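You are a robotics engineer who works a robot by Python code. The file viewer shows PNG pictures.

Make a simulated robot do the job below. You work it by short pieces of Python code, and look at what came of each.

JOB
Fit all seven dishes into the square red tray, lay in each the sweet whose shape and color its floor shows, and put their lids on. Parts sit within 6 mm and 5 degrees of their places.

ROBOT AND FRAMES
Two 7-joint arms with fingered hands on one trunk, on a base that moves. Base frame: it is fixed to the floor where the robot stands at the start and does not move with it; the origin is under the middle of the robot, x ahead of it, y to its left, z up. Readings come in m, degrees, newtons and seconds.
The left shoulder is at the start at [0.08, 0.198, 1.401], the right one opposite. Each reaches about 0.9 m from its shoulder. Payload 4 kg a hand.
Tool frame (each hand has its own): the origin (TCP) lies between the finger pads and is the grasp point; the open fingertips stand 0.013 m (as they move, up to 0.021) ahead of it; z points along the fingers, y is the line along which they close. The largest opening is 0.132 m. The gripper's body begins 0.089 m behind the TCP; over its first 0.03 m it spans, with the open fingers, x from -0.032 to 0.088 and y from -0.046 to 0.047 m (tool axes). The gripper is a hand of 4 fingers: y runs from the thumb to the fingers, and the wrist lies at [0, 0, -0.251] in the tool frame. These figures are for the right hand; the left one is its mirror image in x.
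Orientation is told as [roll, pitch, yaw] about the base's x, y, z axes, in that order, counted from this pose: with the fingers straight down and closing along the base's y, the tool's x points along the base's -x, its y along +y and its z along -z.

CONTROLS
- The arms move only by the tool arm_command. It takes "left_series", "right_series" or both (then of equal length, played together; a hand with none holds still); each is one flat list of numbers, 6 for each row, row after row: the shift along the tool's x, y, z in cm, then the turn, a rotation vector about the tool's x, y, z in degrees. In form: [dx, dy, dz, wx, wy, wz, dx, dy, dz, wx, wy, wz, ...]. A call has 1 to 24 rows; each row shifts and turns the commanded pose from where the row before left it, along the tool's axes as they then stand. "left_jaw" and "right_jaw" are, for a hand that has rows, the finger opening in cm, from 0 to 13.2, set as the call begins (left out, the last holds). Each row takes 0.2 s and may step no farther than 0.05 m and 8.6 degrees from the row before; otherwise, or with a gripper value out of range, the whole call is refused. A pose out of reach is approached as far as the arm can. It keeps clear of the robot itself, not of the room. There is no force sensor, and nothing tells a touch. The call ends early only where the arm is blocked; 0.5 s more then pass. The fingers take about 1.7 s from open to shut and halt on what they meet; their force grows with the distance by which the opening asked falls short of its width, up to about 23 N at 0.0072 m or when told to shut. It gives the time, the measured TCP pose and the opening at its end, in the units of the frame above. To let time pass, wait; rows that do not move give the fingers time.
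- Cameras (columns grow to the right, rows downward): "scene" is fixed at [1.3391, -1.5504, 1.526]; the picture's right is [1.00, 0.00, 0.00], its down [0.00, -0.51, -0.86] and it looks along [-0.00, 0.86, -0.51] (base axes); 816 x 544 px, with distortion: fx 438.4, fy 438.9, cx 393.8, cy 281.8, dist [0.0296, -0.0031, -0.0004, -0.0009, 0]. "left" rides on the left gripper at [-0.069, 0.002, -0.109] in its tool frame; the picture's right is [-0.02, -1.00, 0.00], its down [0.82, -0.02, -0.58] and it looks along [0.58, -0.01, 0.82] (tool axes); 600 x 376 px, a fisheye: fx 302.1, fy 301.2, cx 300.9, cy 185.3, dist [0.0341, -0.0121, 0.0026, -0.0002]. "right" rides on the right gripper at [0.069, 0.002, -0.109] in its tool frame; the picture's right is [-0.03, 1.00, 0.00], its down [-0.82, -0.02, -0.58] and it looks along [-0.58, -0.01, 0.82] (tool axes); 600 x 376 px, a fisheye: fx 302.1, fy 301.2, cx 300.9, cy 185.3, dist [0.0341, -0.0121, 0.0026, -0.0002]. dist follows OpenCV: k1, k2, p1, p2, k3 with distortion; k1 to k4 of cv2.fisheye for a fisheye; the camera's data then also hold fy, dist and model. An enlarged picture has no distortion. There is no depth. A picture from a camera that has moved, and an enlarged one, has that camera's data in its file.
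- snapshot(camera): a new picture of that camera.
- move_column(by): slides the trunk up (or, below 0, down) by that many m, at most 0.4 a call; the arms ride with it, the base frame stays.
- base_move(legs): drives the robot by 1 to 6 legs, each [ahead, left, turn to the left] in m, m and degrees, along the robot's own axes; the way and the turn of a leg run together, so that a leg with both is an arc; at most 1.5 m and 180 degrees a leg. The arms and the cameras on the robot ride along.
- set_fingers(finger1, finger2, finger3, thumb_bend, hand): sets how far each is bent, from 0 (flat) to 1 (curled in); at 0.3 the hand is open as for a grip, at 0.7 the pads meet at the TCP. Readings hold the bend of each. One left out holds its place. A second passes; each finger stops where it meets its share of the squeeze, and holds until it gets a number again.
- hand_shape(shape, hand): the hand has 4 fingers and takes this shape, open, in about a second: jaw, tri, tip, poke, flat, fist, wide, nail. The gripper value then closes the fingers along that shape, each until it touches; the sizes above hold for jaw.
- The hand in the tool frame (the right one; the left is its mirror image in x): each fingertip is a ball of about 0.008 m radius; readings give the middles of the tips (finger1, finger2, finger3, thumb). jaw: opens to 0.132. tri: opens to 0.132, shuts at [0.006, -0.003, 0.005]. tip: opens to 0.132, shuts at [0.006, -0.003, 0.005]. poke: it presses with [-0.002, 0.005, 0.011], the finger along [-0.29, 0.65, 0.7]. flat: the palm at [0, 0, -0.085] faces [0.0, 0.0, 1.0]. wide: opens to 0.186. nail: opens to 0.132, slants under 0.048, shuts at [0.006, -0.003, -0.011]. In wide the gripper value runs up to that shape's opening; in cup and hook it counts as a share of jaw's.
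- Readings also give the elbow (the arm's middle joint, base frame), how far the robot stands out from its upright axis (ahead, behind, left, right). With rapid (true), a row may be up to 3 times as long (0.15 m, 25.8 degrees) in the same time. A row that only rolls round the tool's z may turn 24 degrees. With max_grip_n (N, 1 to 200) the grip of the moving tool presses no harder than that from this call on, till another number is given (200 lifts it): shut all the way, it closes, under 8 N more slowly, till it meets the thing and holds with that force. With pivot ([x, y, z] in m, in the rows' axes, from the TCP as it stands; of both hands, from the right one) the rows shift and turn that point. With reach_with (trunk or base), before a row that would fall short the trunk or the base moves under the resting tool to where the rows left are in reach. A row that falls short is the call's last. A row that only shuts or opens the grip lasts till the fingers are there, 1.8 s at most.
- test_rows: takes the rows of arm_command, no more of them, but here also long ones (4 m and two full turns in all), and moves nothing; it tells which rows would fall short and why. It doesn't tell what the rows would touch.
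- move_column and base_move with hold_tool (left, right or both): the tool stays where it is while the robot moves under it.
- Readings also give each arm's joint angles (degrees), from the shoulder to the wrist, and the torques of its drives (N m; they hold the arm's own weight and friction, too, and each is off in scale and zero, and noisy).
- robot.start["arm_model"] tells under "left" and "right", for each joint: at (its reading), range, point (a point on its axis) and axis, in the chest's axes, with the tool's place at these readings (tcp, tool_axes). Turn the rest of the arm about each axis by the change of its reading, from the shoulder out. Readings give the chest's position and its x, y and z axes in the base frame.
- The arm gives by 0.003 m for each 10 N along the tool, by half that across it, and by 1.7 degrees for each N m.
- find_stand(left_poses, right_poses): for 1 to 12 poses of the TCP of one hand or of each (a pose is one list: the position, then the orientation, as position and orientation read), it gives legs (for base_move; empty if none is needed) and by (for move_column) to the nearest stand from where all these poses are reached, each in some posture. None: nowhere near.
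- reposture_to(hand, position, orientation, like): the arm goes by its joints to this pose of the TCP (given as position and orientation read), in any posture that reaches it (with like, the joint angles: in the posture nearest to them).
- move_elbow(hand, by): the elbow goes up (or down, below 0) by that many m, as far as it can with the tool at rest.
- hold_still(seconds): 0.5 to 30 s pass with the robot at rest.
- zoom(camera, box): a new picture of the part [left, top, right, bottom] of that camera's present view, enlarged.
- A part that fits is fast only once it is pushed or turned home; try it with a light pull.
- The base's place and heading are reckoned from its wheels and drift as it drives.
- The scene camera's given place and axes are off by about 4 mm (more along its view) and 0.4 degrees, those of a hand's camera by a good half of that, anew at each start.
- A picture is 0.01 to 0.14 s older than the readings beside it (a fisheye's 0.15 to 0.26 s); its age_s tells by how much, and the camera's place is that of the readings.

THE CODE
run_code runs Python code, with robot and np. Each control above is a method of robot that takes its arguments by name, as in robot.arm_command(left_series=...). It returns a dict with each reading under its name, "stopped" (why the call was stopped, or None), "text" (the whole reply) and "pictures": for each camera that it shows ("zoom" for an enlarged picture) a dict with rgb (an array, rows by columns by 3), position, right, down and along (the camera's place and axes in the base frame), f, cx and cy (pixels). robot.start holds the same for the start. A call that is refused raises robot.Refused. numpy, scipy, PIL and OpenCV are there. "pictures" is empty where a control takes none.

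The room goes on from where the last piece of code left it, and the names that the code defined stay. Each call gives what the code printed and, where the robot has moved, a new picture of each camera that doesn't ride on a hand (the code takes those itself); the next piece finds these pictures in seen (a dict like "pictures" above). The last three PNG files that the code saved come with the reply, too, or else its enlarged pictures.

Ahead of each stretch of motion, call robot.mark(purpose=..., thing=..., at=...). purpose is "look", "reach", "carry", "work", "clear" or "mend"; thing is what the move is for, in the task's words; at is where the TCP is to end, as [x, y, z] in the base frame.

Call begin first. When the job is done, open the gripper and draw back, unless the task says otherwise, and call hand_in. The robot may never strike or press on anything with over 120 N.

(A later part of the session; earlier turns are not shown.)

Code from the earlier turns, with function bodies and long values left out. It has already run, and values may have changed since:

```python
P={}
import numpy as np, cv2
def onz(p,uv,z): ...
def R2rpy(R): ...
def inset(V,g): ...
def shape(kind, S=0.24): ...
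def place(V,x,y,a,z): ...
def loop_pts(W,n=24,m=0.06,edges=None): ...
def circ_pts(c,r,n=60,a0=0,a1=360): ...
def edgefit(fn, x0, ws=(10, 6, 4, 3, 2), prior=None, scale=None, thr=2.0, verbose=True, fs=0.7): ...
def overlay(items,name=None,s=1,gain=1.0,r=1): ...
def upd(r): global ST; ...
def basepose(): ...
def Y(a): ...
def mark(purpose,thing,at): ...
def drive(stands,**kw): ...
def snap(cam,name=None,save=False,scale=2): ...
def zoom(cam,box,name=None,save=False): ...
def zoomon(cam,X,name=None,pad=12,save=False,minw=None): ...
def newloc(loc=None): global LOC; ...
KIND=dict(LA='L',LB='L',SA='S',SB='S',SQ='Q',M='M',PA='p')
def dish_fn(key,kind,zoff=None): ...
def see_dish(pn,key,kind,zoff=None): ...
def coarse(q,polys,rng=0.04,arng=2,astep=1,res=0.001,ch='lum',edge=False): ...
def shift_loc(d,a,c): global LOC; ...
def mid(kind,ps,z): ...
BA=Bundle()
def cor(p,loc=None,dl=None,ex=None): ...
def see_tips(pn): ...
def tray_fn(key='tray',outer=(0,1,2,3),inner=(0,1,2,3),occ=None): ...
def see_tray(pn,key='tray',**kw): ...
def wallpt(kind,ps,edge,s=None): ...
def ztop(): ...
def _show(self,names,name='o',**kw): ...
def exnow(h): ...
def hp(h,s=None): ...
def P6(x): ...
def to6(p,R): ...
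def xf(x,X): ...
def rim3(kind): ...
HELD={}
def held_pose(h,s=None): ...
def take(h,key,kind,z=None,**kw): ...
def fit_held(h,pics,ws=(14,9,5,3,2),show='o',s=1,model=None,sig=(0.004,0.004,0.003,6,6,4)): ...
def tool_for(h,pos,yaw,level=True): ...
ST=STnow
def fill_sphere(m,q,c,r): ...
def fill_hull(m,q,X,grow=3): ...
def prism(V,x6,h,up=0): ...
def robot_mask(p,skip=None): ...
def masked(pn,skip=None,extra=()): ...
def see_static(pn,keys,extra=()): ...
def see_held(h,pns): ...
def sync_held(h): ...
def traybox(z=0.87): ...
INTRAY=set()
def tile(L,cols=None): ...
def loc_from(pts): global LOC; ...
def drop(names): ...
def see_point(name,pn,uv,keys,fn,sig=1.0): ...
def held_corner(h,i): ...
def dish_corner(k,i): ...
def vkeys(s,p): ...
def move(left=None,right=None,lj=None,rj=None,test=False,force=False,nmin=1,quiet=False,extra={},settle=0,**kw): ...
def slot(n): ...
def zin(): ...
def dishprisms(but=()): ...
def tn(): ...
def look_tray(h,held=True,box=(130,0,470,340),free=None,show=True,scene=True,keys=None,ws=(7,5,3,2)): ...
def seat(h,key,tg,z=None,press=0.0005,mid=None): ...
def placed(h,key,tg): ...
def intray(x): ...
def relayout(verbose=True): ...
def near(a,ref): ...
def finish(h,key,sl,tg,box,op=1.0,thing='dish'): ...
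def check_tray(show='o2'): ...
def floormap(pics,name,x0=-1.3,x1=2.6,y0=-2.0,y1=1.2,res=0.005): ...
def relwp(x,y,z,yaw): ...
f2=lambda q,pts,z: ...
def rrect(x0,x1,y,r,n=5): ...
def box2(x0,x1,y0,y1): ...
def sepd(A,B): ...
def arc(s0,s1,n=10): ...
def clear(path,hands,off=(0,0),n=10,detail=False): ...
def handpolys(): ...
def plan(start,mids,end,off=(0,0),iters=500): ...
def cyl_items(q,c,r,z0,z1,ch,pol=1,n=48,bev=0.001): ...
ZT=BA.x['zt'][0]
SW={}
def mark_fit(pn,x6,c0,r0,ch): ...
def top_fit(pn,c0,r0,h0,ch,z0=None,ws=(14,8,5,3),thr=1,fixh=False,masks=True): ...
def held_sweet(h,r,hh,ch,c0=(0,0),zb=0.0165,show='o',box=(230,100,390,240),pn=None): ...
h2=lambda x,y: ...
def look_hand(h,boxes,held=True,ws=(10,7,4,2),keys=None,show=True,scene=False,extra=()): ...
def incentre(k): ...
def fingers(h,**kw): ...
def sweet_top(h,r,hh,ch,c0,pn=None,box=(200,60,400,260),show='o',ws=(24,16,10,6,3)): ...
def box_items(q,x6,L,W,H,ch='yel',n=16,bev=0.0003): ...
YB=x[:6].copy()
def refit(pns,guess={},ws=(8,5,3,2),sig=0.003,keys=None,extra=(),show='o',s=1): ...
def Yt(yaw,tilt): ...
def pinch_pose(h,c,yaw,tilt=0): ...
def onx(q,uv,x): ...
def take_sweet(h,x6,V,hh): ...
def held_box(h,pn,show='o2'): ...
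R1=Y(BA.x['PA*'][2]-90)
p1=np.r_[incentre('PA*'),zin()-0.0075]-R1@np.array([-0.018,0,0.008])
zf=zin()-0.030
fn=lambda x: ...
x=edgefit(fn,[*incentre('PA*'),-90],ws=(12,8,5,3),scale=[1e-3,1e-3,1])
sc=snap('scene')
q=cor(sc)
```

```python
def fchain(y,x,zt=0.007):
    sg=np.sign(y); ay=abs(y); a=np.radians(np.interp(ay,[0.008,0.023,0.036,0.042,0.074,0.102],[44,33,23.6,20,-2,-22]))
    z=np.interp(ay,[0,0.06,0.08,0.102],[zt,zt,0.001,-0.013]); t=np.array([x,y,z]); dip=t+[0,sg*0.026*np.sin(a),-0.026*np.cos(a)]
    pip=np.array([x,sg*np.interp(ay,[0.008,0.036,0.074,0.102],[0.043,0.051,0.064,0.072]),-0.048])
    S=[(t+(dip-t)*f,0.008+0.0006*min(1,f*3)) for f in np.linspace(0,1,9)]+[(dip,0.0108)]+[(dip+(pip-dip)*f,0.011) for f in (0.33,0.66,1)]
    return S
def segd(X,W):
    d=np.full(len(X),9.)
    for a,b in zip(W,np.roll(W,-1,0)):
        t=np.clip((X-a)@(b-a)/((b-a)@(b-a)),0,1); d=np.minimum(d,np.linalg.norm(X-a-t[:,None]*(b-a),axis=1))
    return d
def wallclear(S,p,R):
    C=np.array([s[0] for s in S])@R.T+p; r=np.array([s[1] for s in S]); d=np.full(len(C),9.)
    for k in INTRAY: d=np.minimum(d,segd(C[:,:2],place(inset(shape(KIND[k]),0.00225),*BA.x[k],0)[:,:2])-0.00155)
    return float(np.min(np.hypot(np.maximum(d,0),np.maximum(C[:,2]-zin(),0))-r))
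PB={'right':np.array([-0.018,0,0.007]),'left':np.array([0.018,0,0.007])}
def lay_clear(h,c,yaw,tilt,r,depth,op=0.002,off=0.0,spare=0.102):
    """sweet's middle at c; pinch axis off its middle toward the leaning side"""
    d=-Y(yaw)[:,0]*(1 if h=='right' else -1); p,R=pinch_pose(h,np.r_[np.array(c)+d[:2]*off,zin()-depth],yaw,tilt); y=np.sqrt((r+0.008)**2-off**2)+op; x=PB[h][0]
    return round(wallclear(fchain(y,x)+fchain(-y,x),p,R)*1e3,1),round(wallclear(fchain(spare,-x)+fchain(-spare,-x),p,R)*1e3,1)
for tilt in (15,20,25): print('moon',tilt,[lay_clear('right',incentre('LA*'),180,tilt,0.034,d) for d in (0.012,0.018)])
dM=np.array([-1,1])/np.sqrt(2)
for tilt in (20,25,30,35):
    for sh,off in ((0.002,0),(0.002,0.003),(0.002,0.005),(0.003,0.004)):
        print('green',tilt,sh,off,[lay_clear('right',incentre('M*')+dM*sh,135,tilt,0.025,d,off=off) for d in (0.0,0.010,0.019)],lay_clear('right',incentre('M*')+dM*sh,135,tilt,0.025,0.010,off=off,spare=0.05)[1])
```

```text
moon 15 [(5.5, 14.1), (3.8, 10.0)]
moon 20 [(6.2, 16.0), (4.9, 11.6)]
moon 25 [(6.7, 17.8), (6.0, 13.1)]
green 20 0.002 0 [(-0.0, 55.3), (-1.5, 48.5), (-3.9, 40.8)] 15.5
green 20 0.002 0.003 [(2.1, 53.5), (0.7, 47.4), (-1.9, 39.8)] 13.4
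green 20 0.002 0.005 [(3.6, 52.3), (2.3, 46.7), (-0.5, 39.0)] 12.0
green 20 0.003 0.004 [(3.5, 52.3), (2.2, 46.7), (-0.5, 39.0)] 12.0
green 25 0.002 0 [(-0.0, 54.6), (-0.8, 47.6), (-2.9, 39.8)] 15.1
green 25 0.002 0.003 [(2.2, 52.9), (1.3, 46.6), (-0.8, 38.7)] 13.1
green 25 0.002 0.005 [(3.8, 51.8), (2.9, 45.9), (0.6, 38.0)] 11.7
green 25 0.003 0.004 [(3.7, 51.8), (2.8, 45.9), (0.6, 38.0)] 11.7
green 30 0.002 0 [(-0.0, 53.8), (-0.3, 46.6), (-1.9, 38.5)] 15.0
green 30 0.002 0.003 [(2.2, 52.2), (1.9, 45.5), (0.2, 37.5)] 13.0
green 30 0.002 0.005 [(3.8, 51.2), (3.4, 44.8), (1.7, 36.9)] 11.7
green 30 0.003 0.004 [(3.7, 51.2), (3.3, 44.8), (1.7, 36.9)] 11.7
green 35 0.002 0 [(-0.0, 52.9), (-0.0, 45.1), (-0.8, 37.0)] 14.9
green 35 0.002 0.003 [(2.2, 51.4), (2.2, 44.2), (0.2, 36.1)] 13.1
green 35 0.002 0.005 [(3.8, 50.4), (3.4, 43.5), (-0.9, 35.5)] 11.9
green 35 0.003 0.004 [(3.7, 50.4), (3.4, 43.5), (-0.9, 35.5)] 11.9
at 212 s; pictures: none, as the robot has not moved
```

```python
def moon_items(q,c,z0,r,ph,amp=0.0022,hh=0.018,ch='red',n=96):
    az=np.degrees(np.arctan2(*(q['position'][:2]-c[:2])[::-1])); d=np.linalg.norm(q['position'][:2]-c[:2]); h=np.degrees(np.arccos(min(1,r/d))) if d>r else 0
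    def ring(a0,a1,z,n):
        f=lambda t:np.c_[c[0]+(r-amp*np.abs(np.sin(np.radians(t-ph)*6)))*np.cos(np.radians(t)),c[1]+(r-amp*np.abs(np.sin(np.radians(t-ph)*6)))*np.sin(np.radians(t)),np.full(len(t),z)]
        t=np.linspace(a0,a1,n); return f(t),np.c_[-np.sin(np.radians(t)),np.cos(np.radians(t)),0*t]
    out=[(q,*ring(az+h+10,az+360-h-10,z0+hh-0.0005,n),ch,1)]
    if h>25: out.append((q,*ring(az-h+14,az+h-14,z0+0.0005,n//2),ch,1))
    return out
def moon_fit(pn,c0,z0,ph0=None,r0=0.0352,ws=(10,6,4),show='o',ch='red',fixr=False):
    q=BA.pic(masked(pn)); best=None
    for ph in ((0,10,20) if ph0 is None else (ph0,)):
        fn=lambda x:moon_items(q,x[:2],z0,x[2],x[3],x[4],x[5],ch=ch)
        x=edgefit(fn,[c0[0],c0[1],r0,ph,0.0022,0.018],scale=[1e-3,1e-3,1e-3,3,1e-3,1e-3],ws=ws,thr=1,verbose=False,prior=lambda x:[(x[4]-0.0022)/0.0003,(x[5]-0.018)/0.0002,(x[2]-r0)/(1e-5 if fixr else 1)])
        if best is None or edgefit.last.cost<best[0]: best=(edgefit.last.cost,x,fn(x))
    if show: overlay(best[2],show,s=1.5)
    print('moon',best[1].round(4)); return best[1]
mA=moon_fit('ys',SW['moonA'],ZT)
```

```text
moon [ 0.5776  0.2801  0.0352 21.2926  0.0015  0.0181]
at 212 s; pictures: o.png
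```

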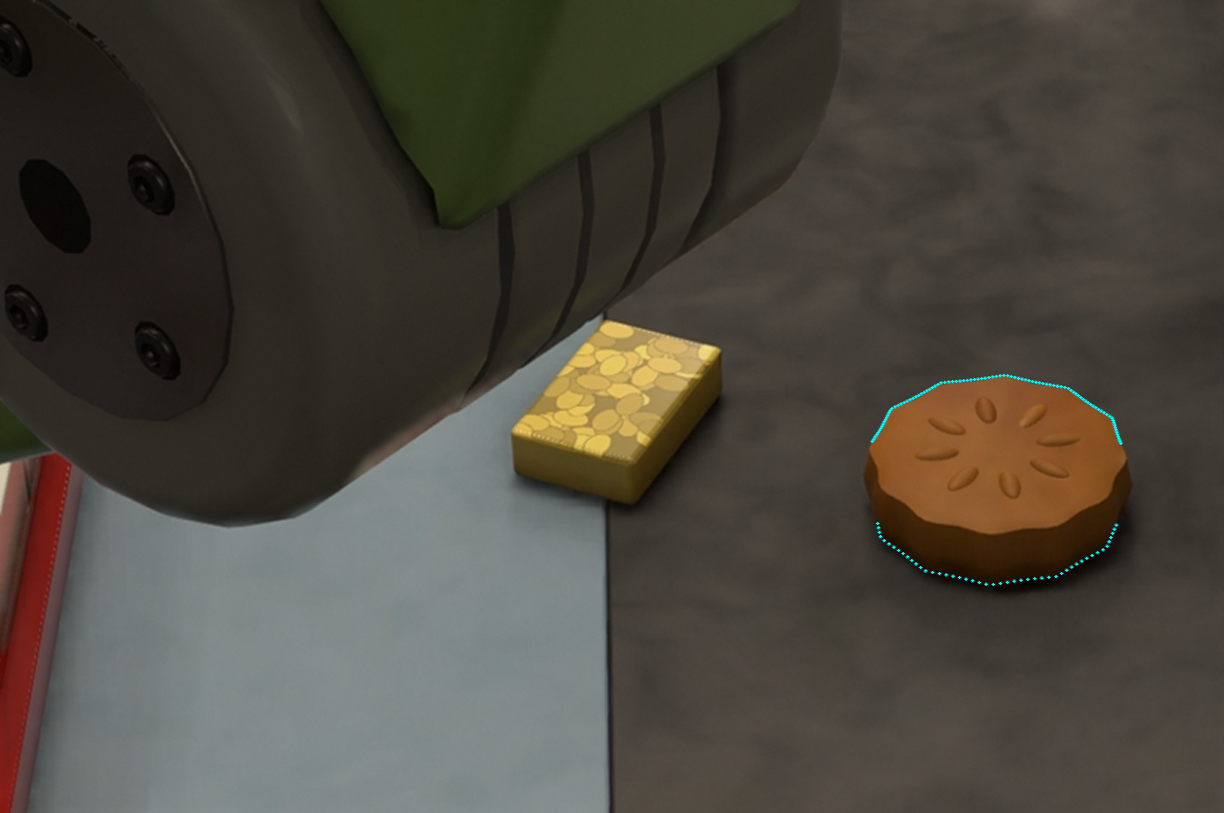

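```python
yawm=mA[3]-15+180
p,R=pinch_pose('right',[*mA[:2],ZT+0.0115],yawm,20); p0,R0=hp('right')
mark('reach','mooncake sweet',p)
move(right=[(p0+[0,0,0.012],R0,0.05),(p0+[0.003,0,0.04],R0,0.12),(p+[-0.05,0,0.06],R,0.2),(p+[0,0,0.032],R,0.12)])
fingers('right',finger2=0.44,finger3=0.44)
snap('right','r',save=True)
zoomon('right',circ_pts([*mA[:2],ZT+0.01],0.042)[0],'mh'); m2=moon_fit('mh',mA,ZT,mA[3],ws=(16,10,6,4))
```

```text
right [0.5937 0.2824 0.9061] [   0.1    19.7  -173.59] gap 0.1879 q [-0.1, -7.7, 54.3, 49.0, 123.0, 113.7, -46.0]
base [ 0.307 -0.238 89.208] chest z 1.4043 t 215.3 stopped None
right bend [0.02, 0.44, 0.44, 0.0] tips [[0.0173, 0.1021, -0.0131], [-0.0176, 0.051, 0.0054], [-0.0179, -0.0497, 0.0064], [0.019, -0.1001, -0.0141]] gap 0.1879 None
moon [ 0.5745  0.2813  0.0393 21.4785  0.002  -0.0006]
at 216 s; pictures: scene, r.png, o.png
```

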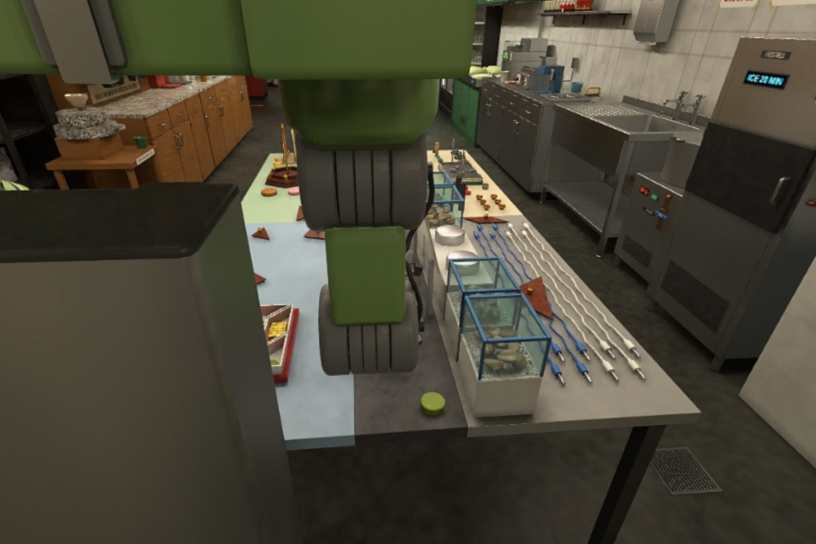

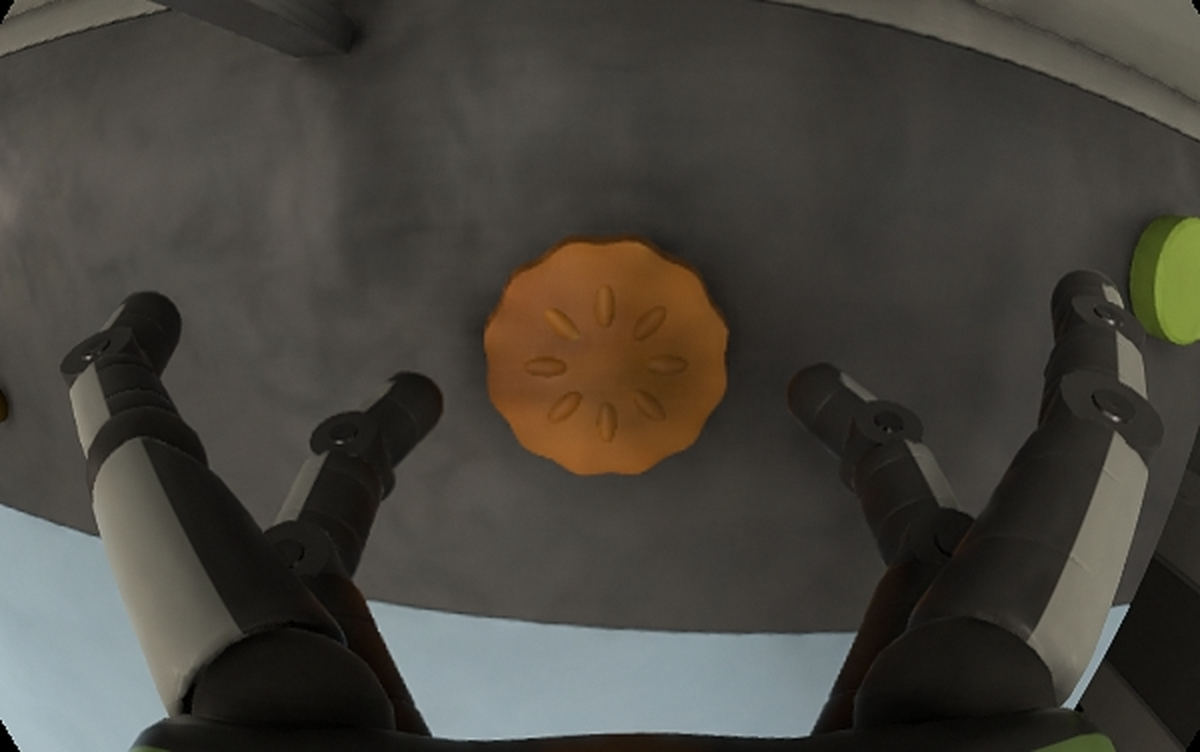

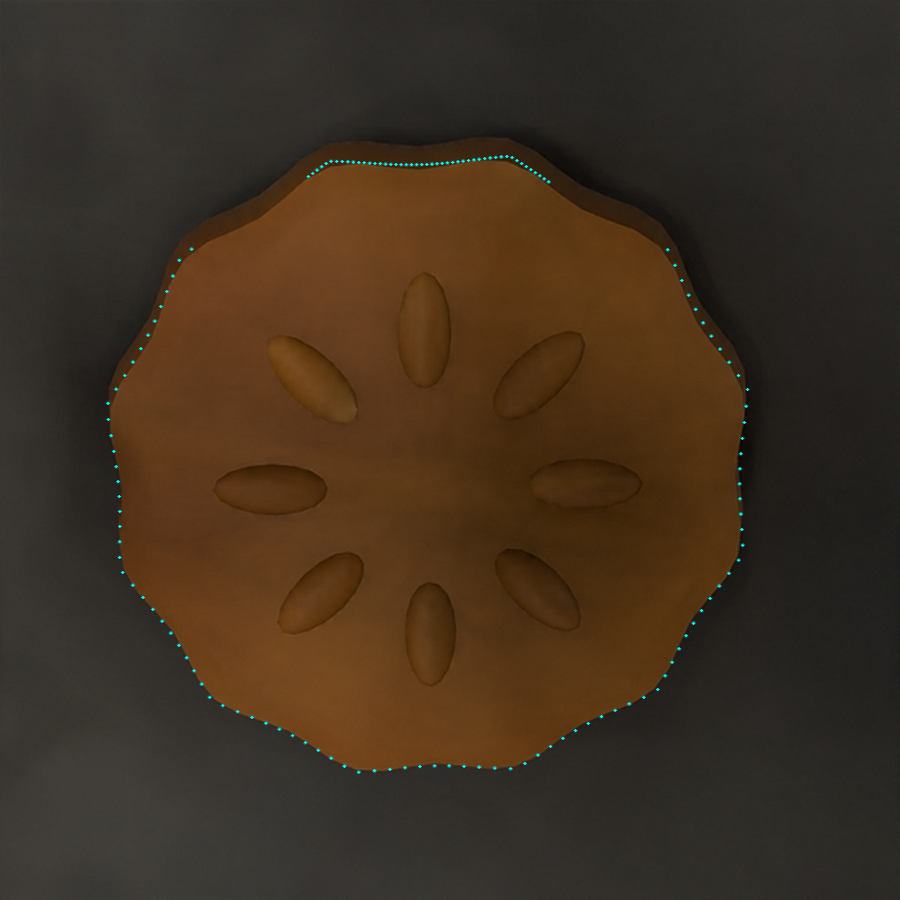

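```python
def moon_top(pn,c0,zt,ph,show='o',ws=(16,10,6,4),ch='lum'):
    q=BA.pic(masked(pn)); t=np.linspace(0,360,144,endpoint=False); T=np.c_[-np.sin(np.radians(t)),np.cos(np.radians(t)),0*t]
    def fn(x):
        r=x[2]-0.0018*np.abs(np.sin(np.radians(t-x[3])*6)); return [(q,np.c_[x[0]+r*np.cos(np.radians(t)),x[1]+r*np.sin(np.radians(t)),np.full(len(t),zt)],T,ch,1)]
    x=edgefit(fn,[c0[0],c0[1],0.0348,ph],scale=[1e-3,1e-3,1e-3,3],ws=ws,thr=1); print('moon',x.round(4))
    if show: overlay(fn(x),show)
    return x
m2=moon_top('mh',mA,ZT+0.018,mA[3],show=None)
assert np.linalg.norm(m2[:2]-mA[:2])<0.004
p,R=pinch_pose('right',[*m2[:2],ZT+0.012],m2[3]-15+180,20)
move(right=[(p+[0,0,0.02],R,0.05),(p,R,0.04)])
fingers('right',finger2=0.62,finger3=0.62)
snap('right','r',save=True,scale=1.5)
```

```text
fit: 144/144 pts, inl 117, med 0.65px
moon [ 0.5793  0.2817  0.035  21.4713]
right [0.5946 0.2841 0.8758] [   0.     19.8  -173.69] gap 0.1879 q [0.0, -5.0, 48.9, 47.7, 125.8, 108.1, -41.8]
base [ 0.307 -0.238 89.208] chest z 1.4043 t 217.9 stopped None
right bend [0.02, 0.5, 0.5, 0.0] tips [[0.0173, 0.1021, -0.0131], [-0.0174, 0.0412, 0.0049], [-0.0183, -0.0403, 0.0057], [0.019, -0.1001, -0.0141]] gap 0.1879 None
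at 219 s; pictures: scene, r.png
```

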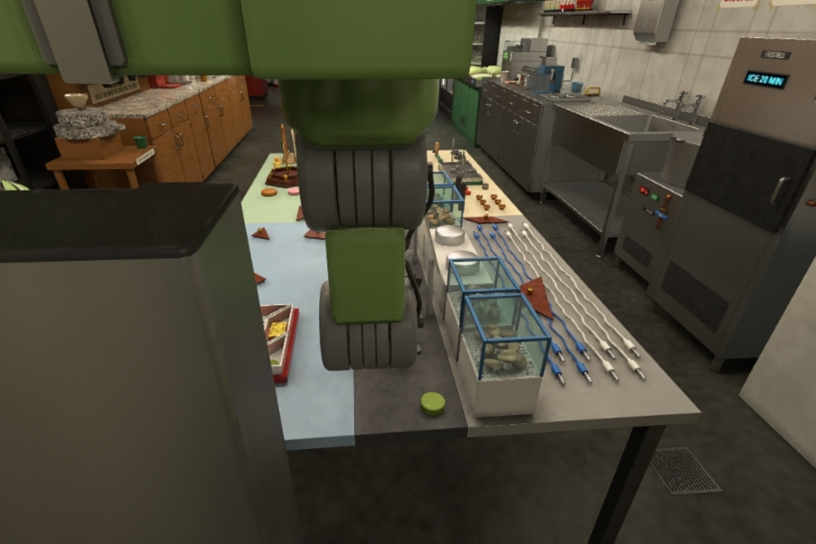

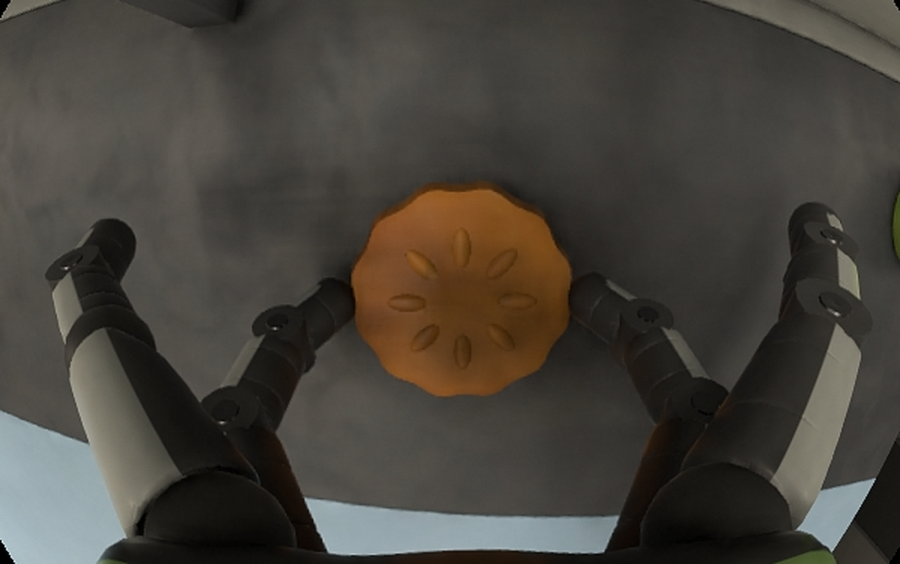

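```python
zoom('right',(215,100,400,285),'mh2'); m3=moon_top('mh2',m2,ZT+0.018,m2[3],show=None,ws=(8,5,3))
take_sweet('right',[m3[0],m3[1],ZT+0.018,0,0,R2rpy(hp('right')[1])[2]],circ_pts([0,0,0],0.036,12)[0][:,:2],0.018)
E2=np.array([0.16,-0.243,basepose()[2]]); b=basepose(); sh=np.r_[b[:2]-E2[:2],0]
p1,R1=tool_for('right',[*incentre('LA*'),zin()+0.014+0.018],180); p0,R0=hp('right')
mark('carry','mooncake sweet',p1-[0,0,0.044])
move(right=[(p0+[0,0,0.012],R0,0.05),(p0+[-0.01,0,0.065],R0,0.12),(p1+sh+[0.05,0,0.008],R1,0.18),(p1+sh,R1,0.12)])
drive([E2]); upd(robot.hold_still(seconds=0.5)); newloc()
print(ST['right_fingertips'])
snap('right','r',save=True)
```

```text
fit: 123/144 pts, inl 99, med 0.63px
moon [ 0.5791  0.2824  0.0348 21.4777]
right [0.2865 0.2886 0.9304] [  -0.1    19.8  -179.99] gap 0.1879 q [-34.8, 25.1, 33.0, 33.6, 117.2, 128.3, -14.0]
base [ 0.307 -0.238 89.208] chest z 1.4054 t 222.6 stopped None
legs [[-0.0068, 0.1471, 0.0]]
left [-0.2597  0.2094  0.9968] [  0.     0.4  179.71] gap 0.0091 q [31.9, -13.3, 73.4, 48.0, 127.4, 138.6, -84.2]
right [0.1385 0.2846 0.9305] [  -0.1    20.2  -179.99] gap 0.1879 q [-34.9, 24.9, 33.2, 33.6, 117.1, 128.5, -14.1]
base [ 0.158 -0.242 89.208] chest z 1.4049 t 224.6 stopped None
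[[0.0173, 0.1021, -0.0131], [-0.0178, 0.0407, 0.0053], [-0.0183, -0.0403, 0.0057], [0.019, -0.1001, -0.0141]]
at 225 s; pictures: scene, r.png
```

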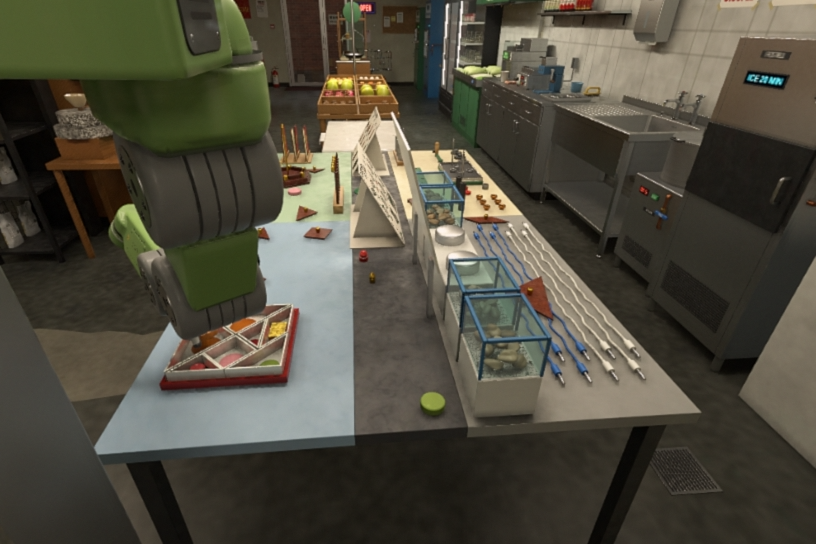

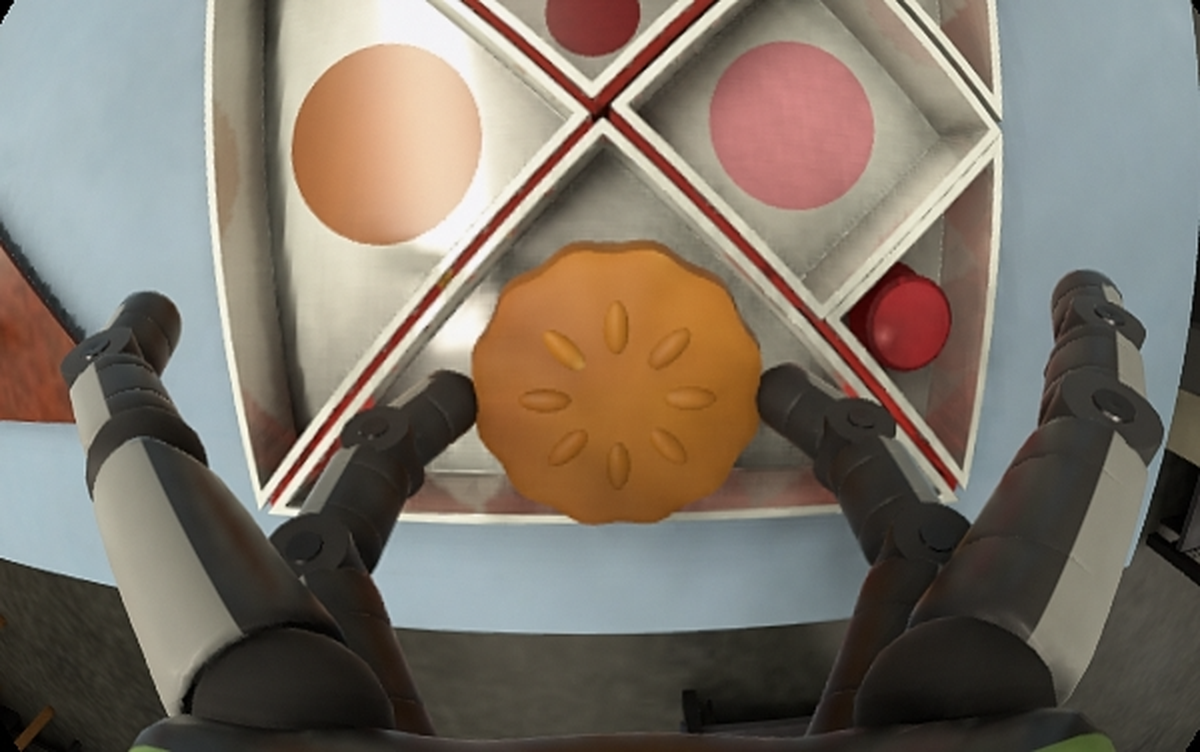

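```python
t=tn()
q=cor(P['r']); d,a,c,sc=coarse(q,[mid(KIND[k],BA.x[k],zin()) for k in ('LA*','LB*','SQ*','SA*')],rng=0.012,arng=1,astep=0.5); print(d,a,sc); shift_loc(d,a,c)
zoom('right',(95,0,350,270),'a'+t); zoom('right',(270,0,520,270),'b'+t); zoomon('scene',np.vstack([traybox(0.85),traybox(0.9)]),'s'+t)
def held_hull(h): return prism(HELD[h]['V'],held_pose(h),HELD[h]['h'],0.002)
n=refit(['a'+t,'b'+t,'s'+t],{},ws=(7,4,2),extra=[held_hull('right')])
zf=zin()-0.030
for pn,k,r0,ch in (('a'+t,'LB*',0.032,'red'),('b'+t,'SQ*',0.026,'rg')):
    q=BA.pic(P[pn]); fn=lambda x:[(q,*circ_pts([x[0],x[1],zf],x[2],60),ch,1)]
    x=edgefit(fn,[*incentre(k),r0],ws=(14,8,4),scale=[1e-3]*3,thr=0.7); print(k,x.round(4),incentre(k).round(4))
hpz=held_pose('right'); zoom('right',(215,100,400,285),'mh3'); m4=moon_top('mh3',hpz,hpz[2],m3[3]-6.4,show=None,ws=(8,5,3)); print(hpz.round(4),incentre('LA*').round(4))
```

```text
[-0.001  0.   ] 0.0 13.581306
pts 1324 inl 1306 med 0.17
offsets {'L1': [-1.5, 0.0], 'L2': [-1.5, 2.0], 'M': [1.2, -1.1], 'S1': [1.3, -0.6], 'Q': [0.1, -0.9], 'S2': [1.3, 2.5], 'P': [1.4, 1.0]}
gaps [('L1|wallu-', 2.1), ('L1|L2', 2.8), ('L1|S1', 3.6), ('L1|Q', 3.0), ('L2|wallu-', 3.1), ('L2|wallv+', 1.5), ('L2|S2', 3.1), ('M|wallu+', 2.3), ('M|wallv-', 2.4), ('M|S1', 2.4), ('M|Q', 2.1), ('M|P', 2.2), ('S1|wallv-', 2.6), ('S1|Q', 0.4), ('Q|wallv-', 3.0), ('S2|P', 1.2), ('P|wallu+', 2.0), ('P|wallv+', 3.4)]
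angles {'L1': -0.01, 'L2': -0.01, 'M': -0.1, 'P': 0.39, 'S1': -0.36, 'S2': -0.14, 'Q': -0.3}
  fit: 60/60 pts, inl 60, med 0.04px
LB* [0.1954 0.3578 0.034 ] [0.1954 0.3576]
  fit: 60/60 pts, inl 60, med 0.03px
SQ* [0.1972 0.224  0.0281] [0.1972 0.2243]
numpy/_core/fromnumeric.py:3860: RuntimeWarning: Mean of empty slice.
  return _methods._mean(a, axis=axis, dtype=dtype,
numpy/_core/_methods.py:144: RuntimeWarning: invalid value encountered in scalar divide
  ret = ret.dtype.type(ret / rcount)
  fit: 0/144 pts, inl 0, med nanpx
moon [ 0.1263  0.2835  0.0348 15.0777]
[   0.1263    0.2835    0.9235   -0.0599    0.1081 -179.9773] [0.1252 0.2852]
at 225 s; pictures: o.png
```

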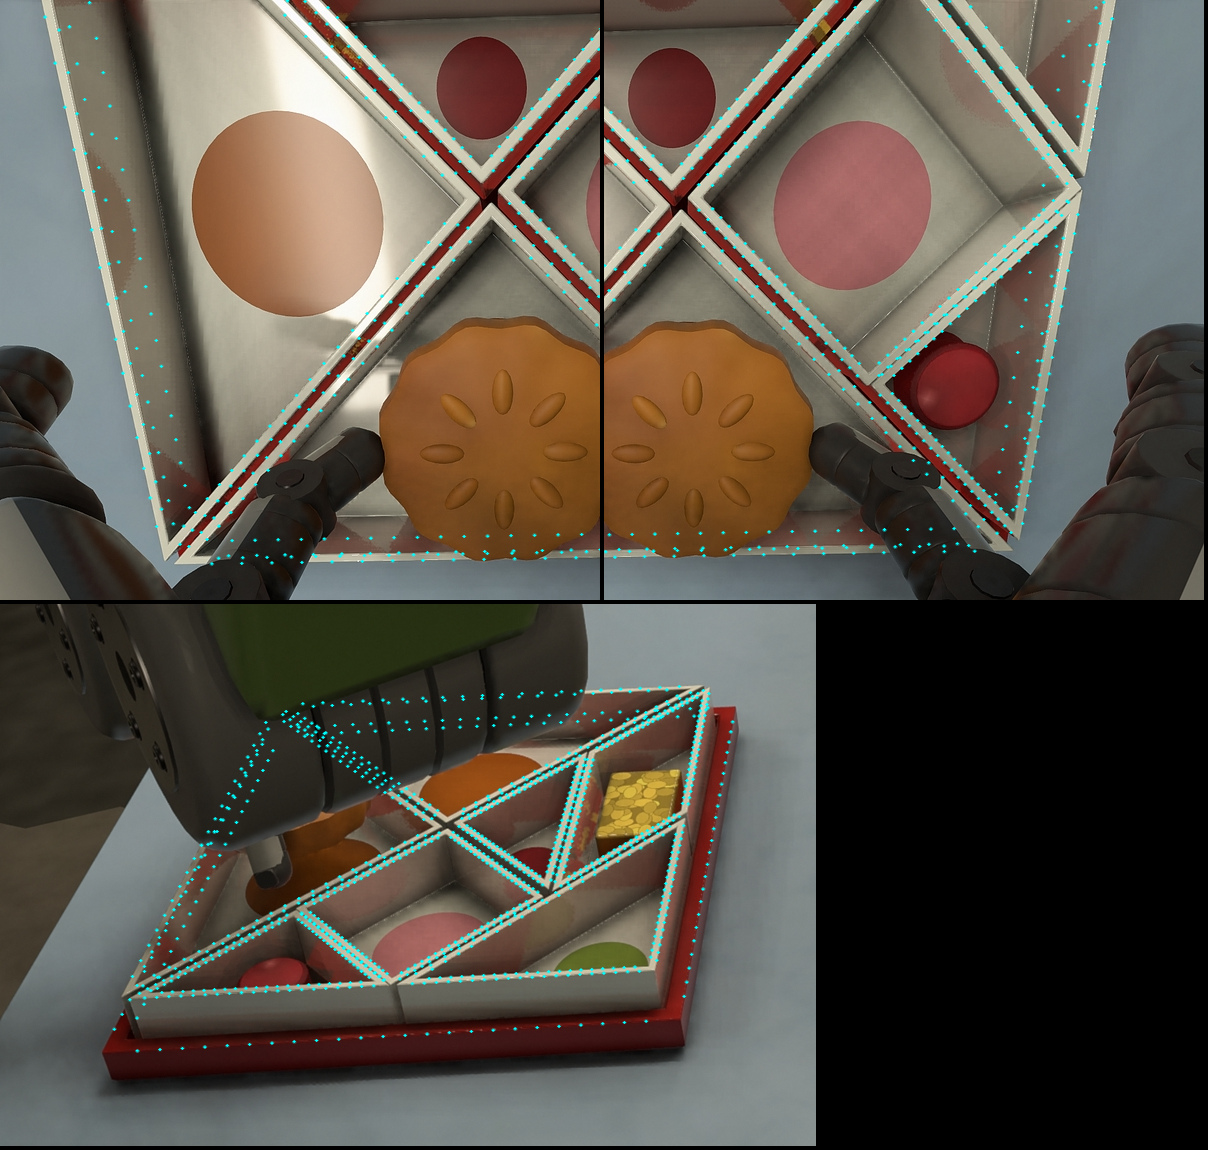

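```python
p1,R1=tool_for('right',[*incentre('LA*'),zf+0.018+0.0003],180)
print(wallclear(fchain(0.045,-0.018,0.0055)+fchain(-0.045,-0.018,0.0055),p1,R1))
move(right=[(p1+[0,0,0.032],R1,0.05),(p1+[0,0,0.008],R1,0.07),(p1,R1,0.03)])
mark('clear','mooncake sweet',p1+[0,0,0.05])
fingers('right',finger2=0.478,finger3=0.478); HELD.pop('right')
zoom('right',(150,60,470,330),'mh4'); 
n=refit(['mh4'],{},ws=(5,3,2),show=None,extra=[circ_pts([*incentre('LA*'),zf+0.018],0.037)[0]])
m5=moon_top('mh4',incentre('LA*'),zf+0.018,15,ws=(10,6,3),ch='red'); print(incentre('LA*').round(4))
x,it=top_fit('s1',SW['green'],0.025,0.016,'yel'); print(x.round(4)); GR=x
```

```text
0.005361319418244283
right [0.1386 0.2852 0.8884] [  -0.1    19.9  -179.92] gap 0.1879 q [-34.9, 30.4, 22.4, 32.4, 123.3, 118.6, -6.3]
base [ 0.158 -0.242 89.084] chest z 1.4061 t 226.5 stopped None
right bend [0.02, 0.47, 0.47, 0.0] tips [[0.0173, 0.1021, -0.0131], [-0.0184, 0.0464, 0.0061], [-0.0174, -0.0464, 0.0051], [0.019, -0.1001, -0.0141]] gap 0.1879 None
pts 152 inl 142 med 0.2
offsets {'L1': [-1.5, 0.1], 'L2': [-1.5, 2.0], 'M': [1.2, -1.1], 'S1': [1.3, -0.7], 'Q': [0.1, -0.9], 'S2': [1.3, 2.5], 'P': [1.4, 1.0]}
gaps [('L1|wallu-', 2.1), ('L1|L2', 2.7), ('L1|S1', 3.6), ('L1|Q', 3.0), ('L2|wallu-', 3.1), ('L2|wallv+', 1.4), ('L2|S2', 3.1), ('L2|P', 3.5), ('M|wallu+', 2.3), ('M|wallv-', 2.4), ('M|S1', 2.5), ('M|Q', 2.1), ('M|P', 2.2), ('S1|wallv-', 2.5), ('S1|Q', 0.5), ('Q|wallv-', 3.0), ('S2|P', 1.2), ('P|wallu+', 2.0), ('P|wallv+', 3.4)]
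angles {'L1': 0.01, 'L2': -0.07, 'M': -0.1, 'P': 0.39, 'S1': -0.35, 'S2': -0.14, 'Q': -0.3}
  fit: 142/144 pts, inl 123, med 0.38px
moon [ 0.1243  0.2851  0.0353 15.3948]
[0.1252 0.2853]
  fit: 72/72 pts, inl 72, med 0.11px
[0.6305 0.0608 0.0251 0.017 ]
at 227 s; pictures: scene, o.png
```

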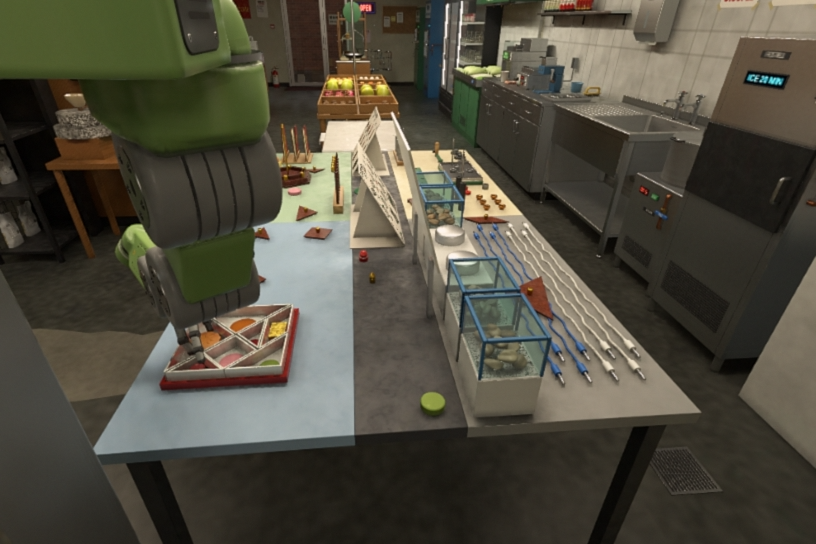

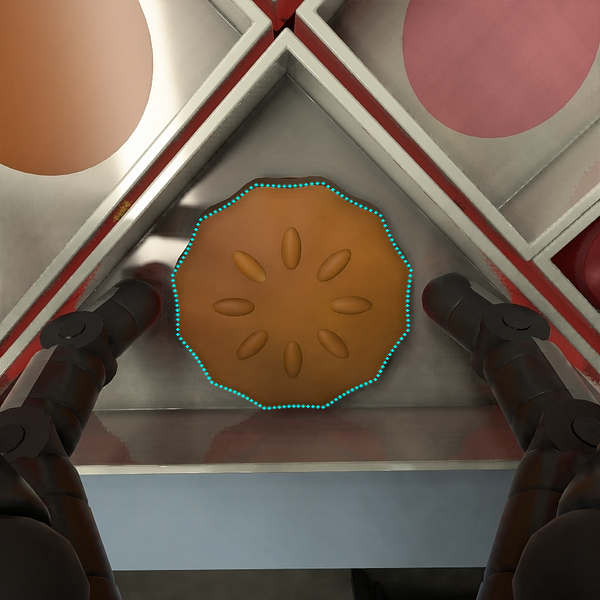

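```python
PB={'right':np.array([-0.018,0,0.0055]),'left':np.array([0.018,0,0.0055])}
dM=np.array([-1,1])/np.sqrt(2); off=0.0035
p,R=pinch_pose('right',[*GR[:2]+dM*off,ZT+0.0125],135,30); p0,R0=hp('right')
mark('reach','green sweet',p)
move(right=[(p0+[0,0,0.012],R0,0.05),(p0+[0,0,0.055],R0,0.12)],quiet=True)
move(right=[(p+[-0.08,0.04,0.07],R,0.22),(p+[0,0,0.032],R,0.12)],rj=7.0,settle=2)
print(ST['right_fingertips'],ST['right_shape'],ST['right_bend'])
snap('right','r',save=True)
zoomon('right',circ_pts([*GR[:2],ZT+0.01],0.032)[0],'gh')
def disc_top(pn,c0,zt,r0,ch,show='o',ws=(20,12,6,3),a=(0,360)):
    q=BA.pic(P[pn]); fn=lambda x:[(q,*circ_pts([x[0],x[1],zt],x[2],90,*a),ch,1)]
    x=edgefit(fn,[c0[0],c0[1],r0],scale=[1e-3]*3,ws=ws,thr=1); print('disc',x.round(4))
    if show: overlay(fn(x),show)
    return x
g2=disc_top('gh',GR,ZT+0.016,0.025,'yel')
```

```text
right [0.6359 0.0529 0.9081] [  0.3   30.1  134.95] gap 0.0696 q [31.2, -25.3, 60.6, 58.9, 106.6, 124.8, -34.4]
base [ 0.157 -0.241 89.052] chest z 1.4082 t 233.5 stopped None
[[0.0181, 0.0434, 0.0054], [-0.0175, 0.0425, 0.0049], [-0.0183, -0.0431, 0.0058], [0.0182, -0.0427, 0.0048]] wide [0.49, 0.49, 0.49, 0.49]
  fit: 90/90 pts, inl 90, med 0.25px
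disc [0.6285 0.0616 0.0249]
at 233 s; pictures: scene, r.png, o.png
```

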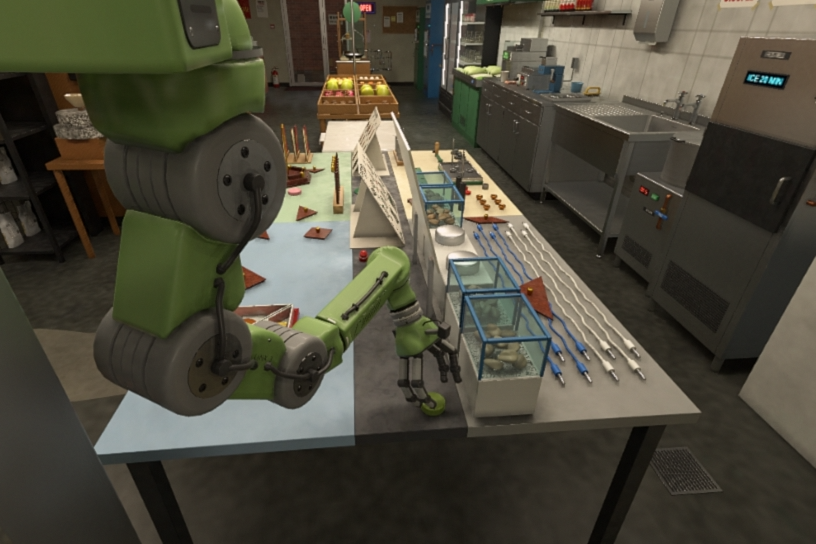

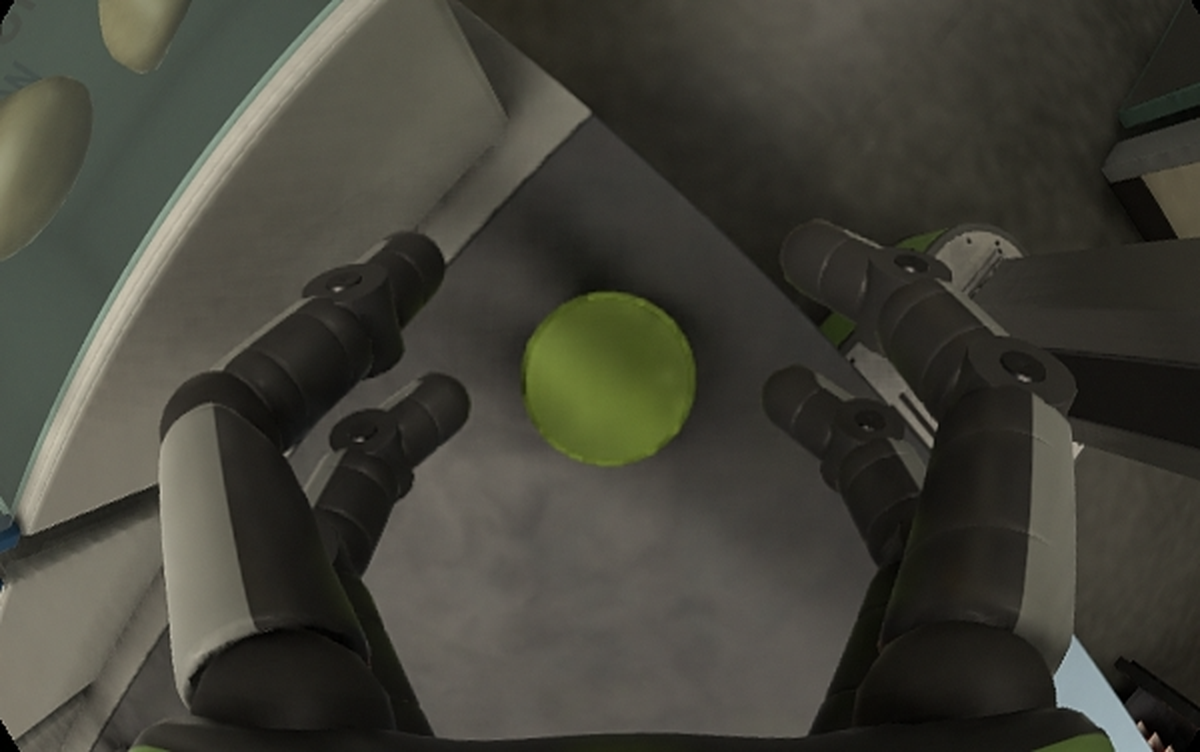

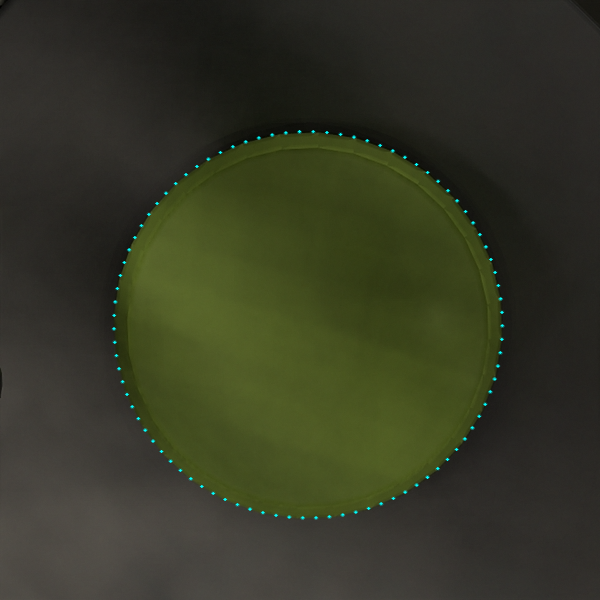

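```python
p,R=pinch_pose('right',[*g2[:2]+dM*off,ZT+0.0122],135,30)
move(right=[(p+[0,0,0.02],R,0.05),(p,R,0.04)])
fingers('right',finger2=0.66,finger3=0.66)
zoom('right',(230,120,385,275),'gh2'); g3=disc_top('gh2',g2,ZT+0.016,0.025,'yel',ws=(12,6,3))
tp,tR=hp('right'); T=np.array(ST['right_fingertips']); print('pinch at',(tp+tR@T[1:3].mean(0)).round(4))
assert 0.030<T[1,1]<0.035 and -0.035<T[2,1]<-0.030
take_sweet('right',[g3[0],g3[1],ZT+0.017,0,0,135],circ_pts([0,0,0],0.025,12)[0][:,:2],0.017)
tgG=incentre('M*')+dM*0.002
p1,R1=tool_for('right',[*tgG,zin()+0.010+0.017],near(BA.x['M*'][2]-90,135)); p0,R0=hp('right')
mark('carry','green sweet',p1-[0,0,0.035])
move(right=[(p0+[0,0,0.012],R0,0.05),(p0+[-0.01,0.005,0.065],R0,0.12),(p1+[0.045,-0.02,0.012],R1,0.18),(p1,R1,0.08)],settle=2)
print(ST['right_fingertips'])
snap('right','r',save=True)
```

```text
right [0.6358 0.0558 0.8774] [  0.    29.9  135.25] gap 0.0696 q [30.9, -22.5, 54.8, 58.0, 110.4, 119.1, -29.2]
base [ 0.157 -0.241 89.052] chest z 1.4079 t 234.9 stopped None
right bend [0.49, 0.55, 0.56, 0.49] tips [[0.0181, 0.0434, 0.0054], [-0.019, 0.0314, 0.0063], [-0.0177, -0.0299, 0.0076], [0.0182, -0.0427, 0.0048]] gap 0.0709 None
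  fit: 74/90 pts, inl 72, med 0.27px
disc [0.6294 0.0609 0.025 ]
pinch at [0.6264 0.0634 0.862 ]
Traceback (most recent call last):
  File "code119", line 6, in <module>
    assert 0.030<T[1,1]<0.035 and -0.035<T[2,1]<-0.030
           ^^^^^^^^^^^^^^^^^^^^^^^^^^^^^^^^^^^^^^^^^^^
AssertionError
at 236 s; pictures: scene, o.png
```

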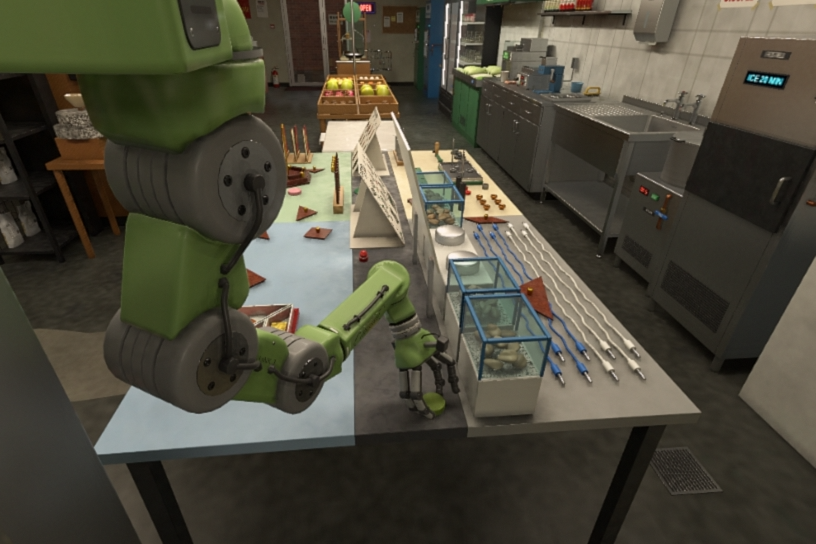

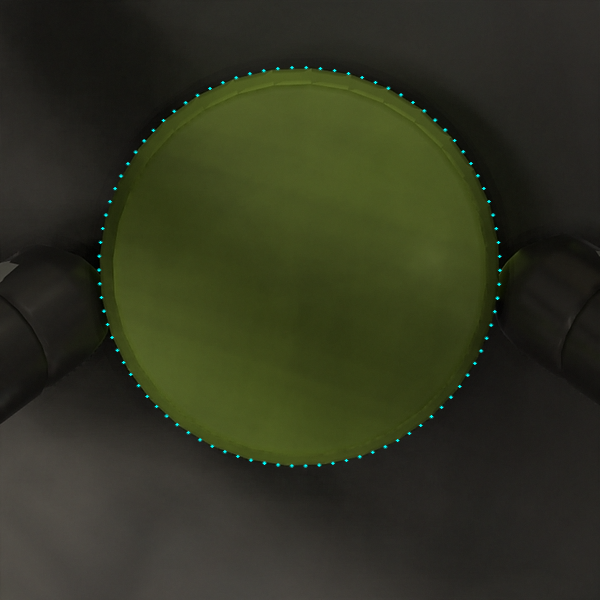

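```python
take_sweet('right',[g3[0],g3[1],ZT+0.017,0,0,135],circ_pts([0,0,0],0.025,12)[0][:,:2],0.017)
tgG=incentre('M*')+dM*0.002
p1,R1=tool_for('right',[*tgG,zin()+0.010+0.017],near(BA.x['M*'][2]-90,135)); p0,R0=hp('right')
mark('carry','green sweet',p1-[0,0,0.035])
move(right=[(p0+[0,0,0.012],R0,0.05),(p0+[-0.01,0.005,0.065],R0,0.12),(p1+[0.045,-0.02,0.012],R1,0.18),(p1,R1,0.08)],settle=2)
print(ST['right_fingertips'])
snap('right','r',save=True)
```

```text
right [0.2881 0.1961 0.928 ] [ -0.1   29.9  135.15] gap 0.0709 q [-20.3, 2.8, 52.3, 36.6, 91.0, 164.3, -14.3]
base [ 0.157 -0.241 89.052] chest z 1.4083 t 240.6 stopped None
[[0.0181, 0.0434, 0.0054], [-0.0188, 0.0306, 0.0065], [-0.0175, -0.0297, 0.0068], [0.0182, -0.0427, 0.0048]]
at 241 s; pictures: scene, r.png
```

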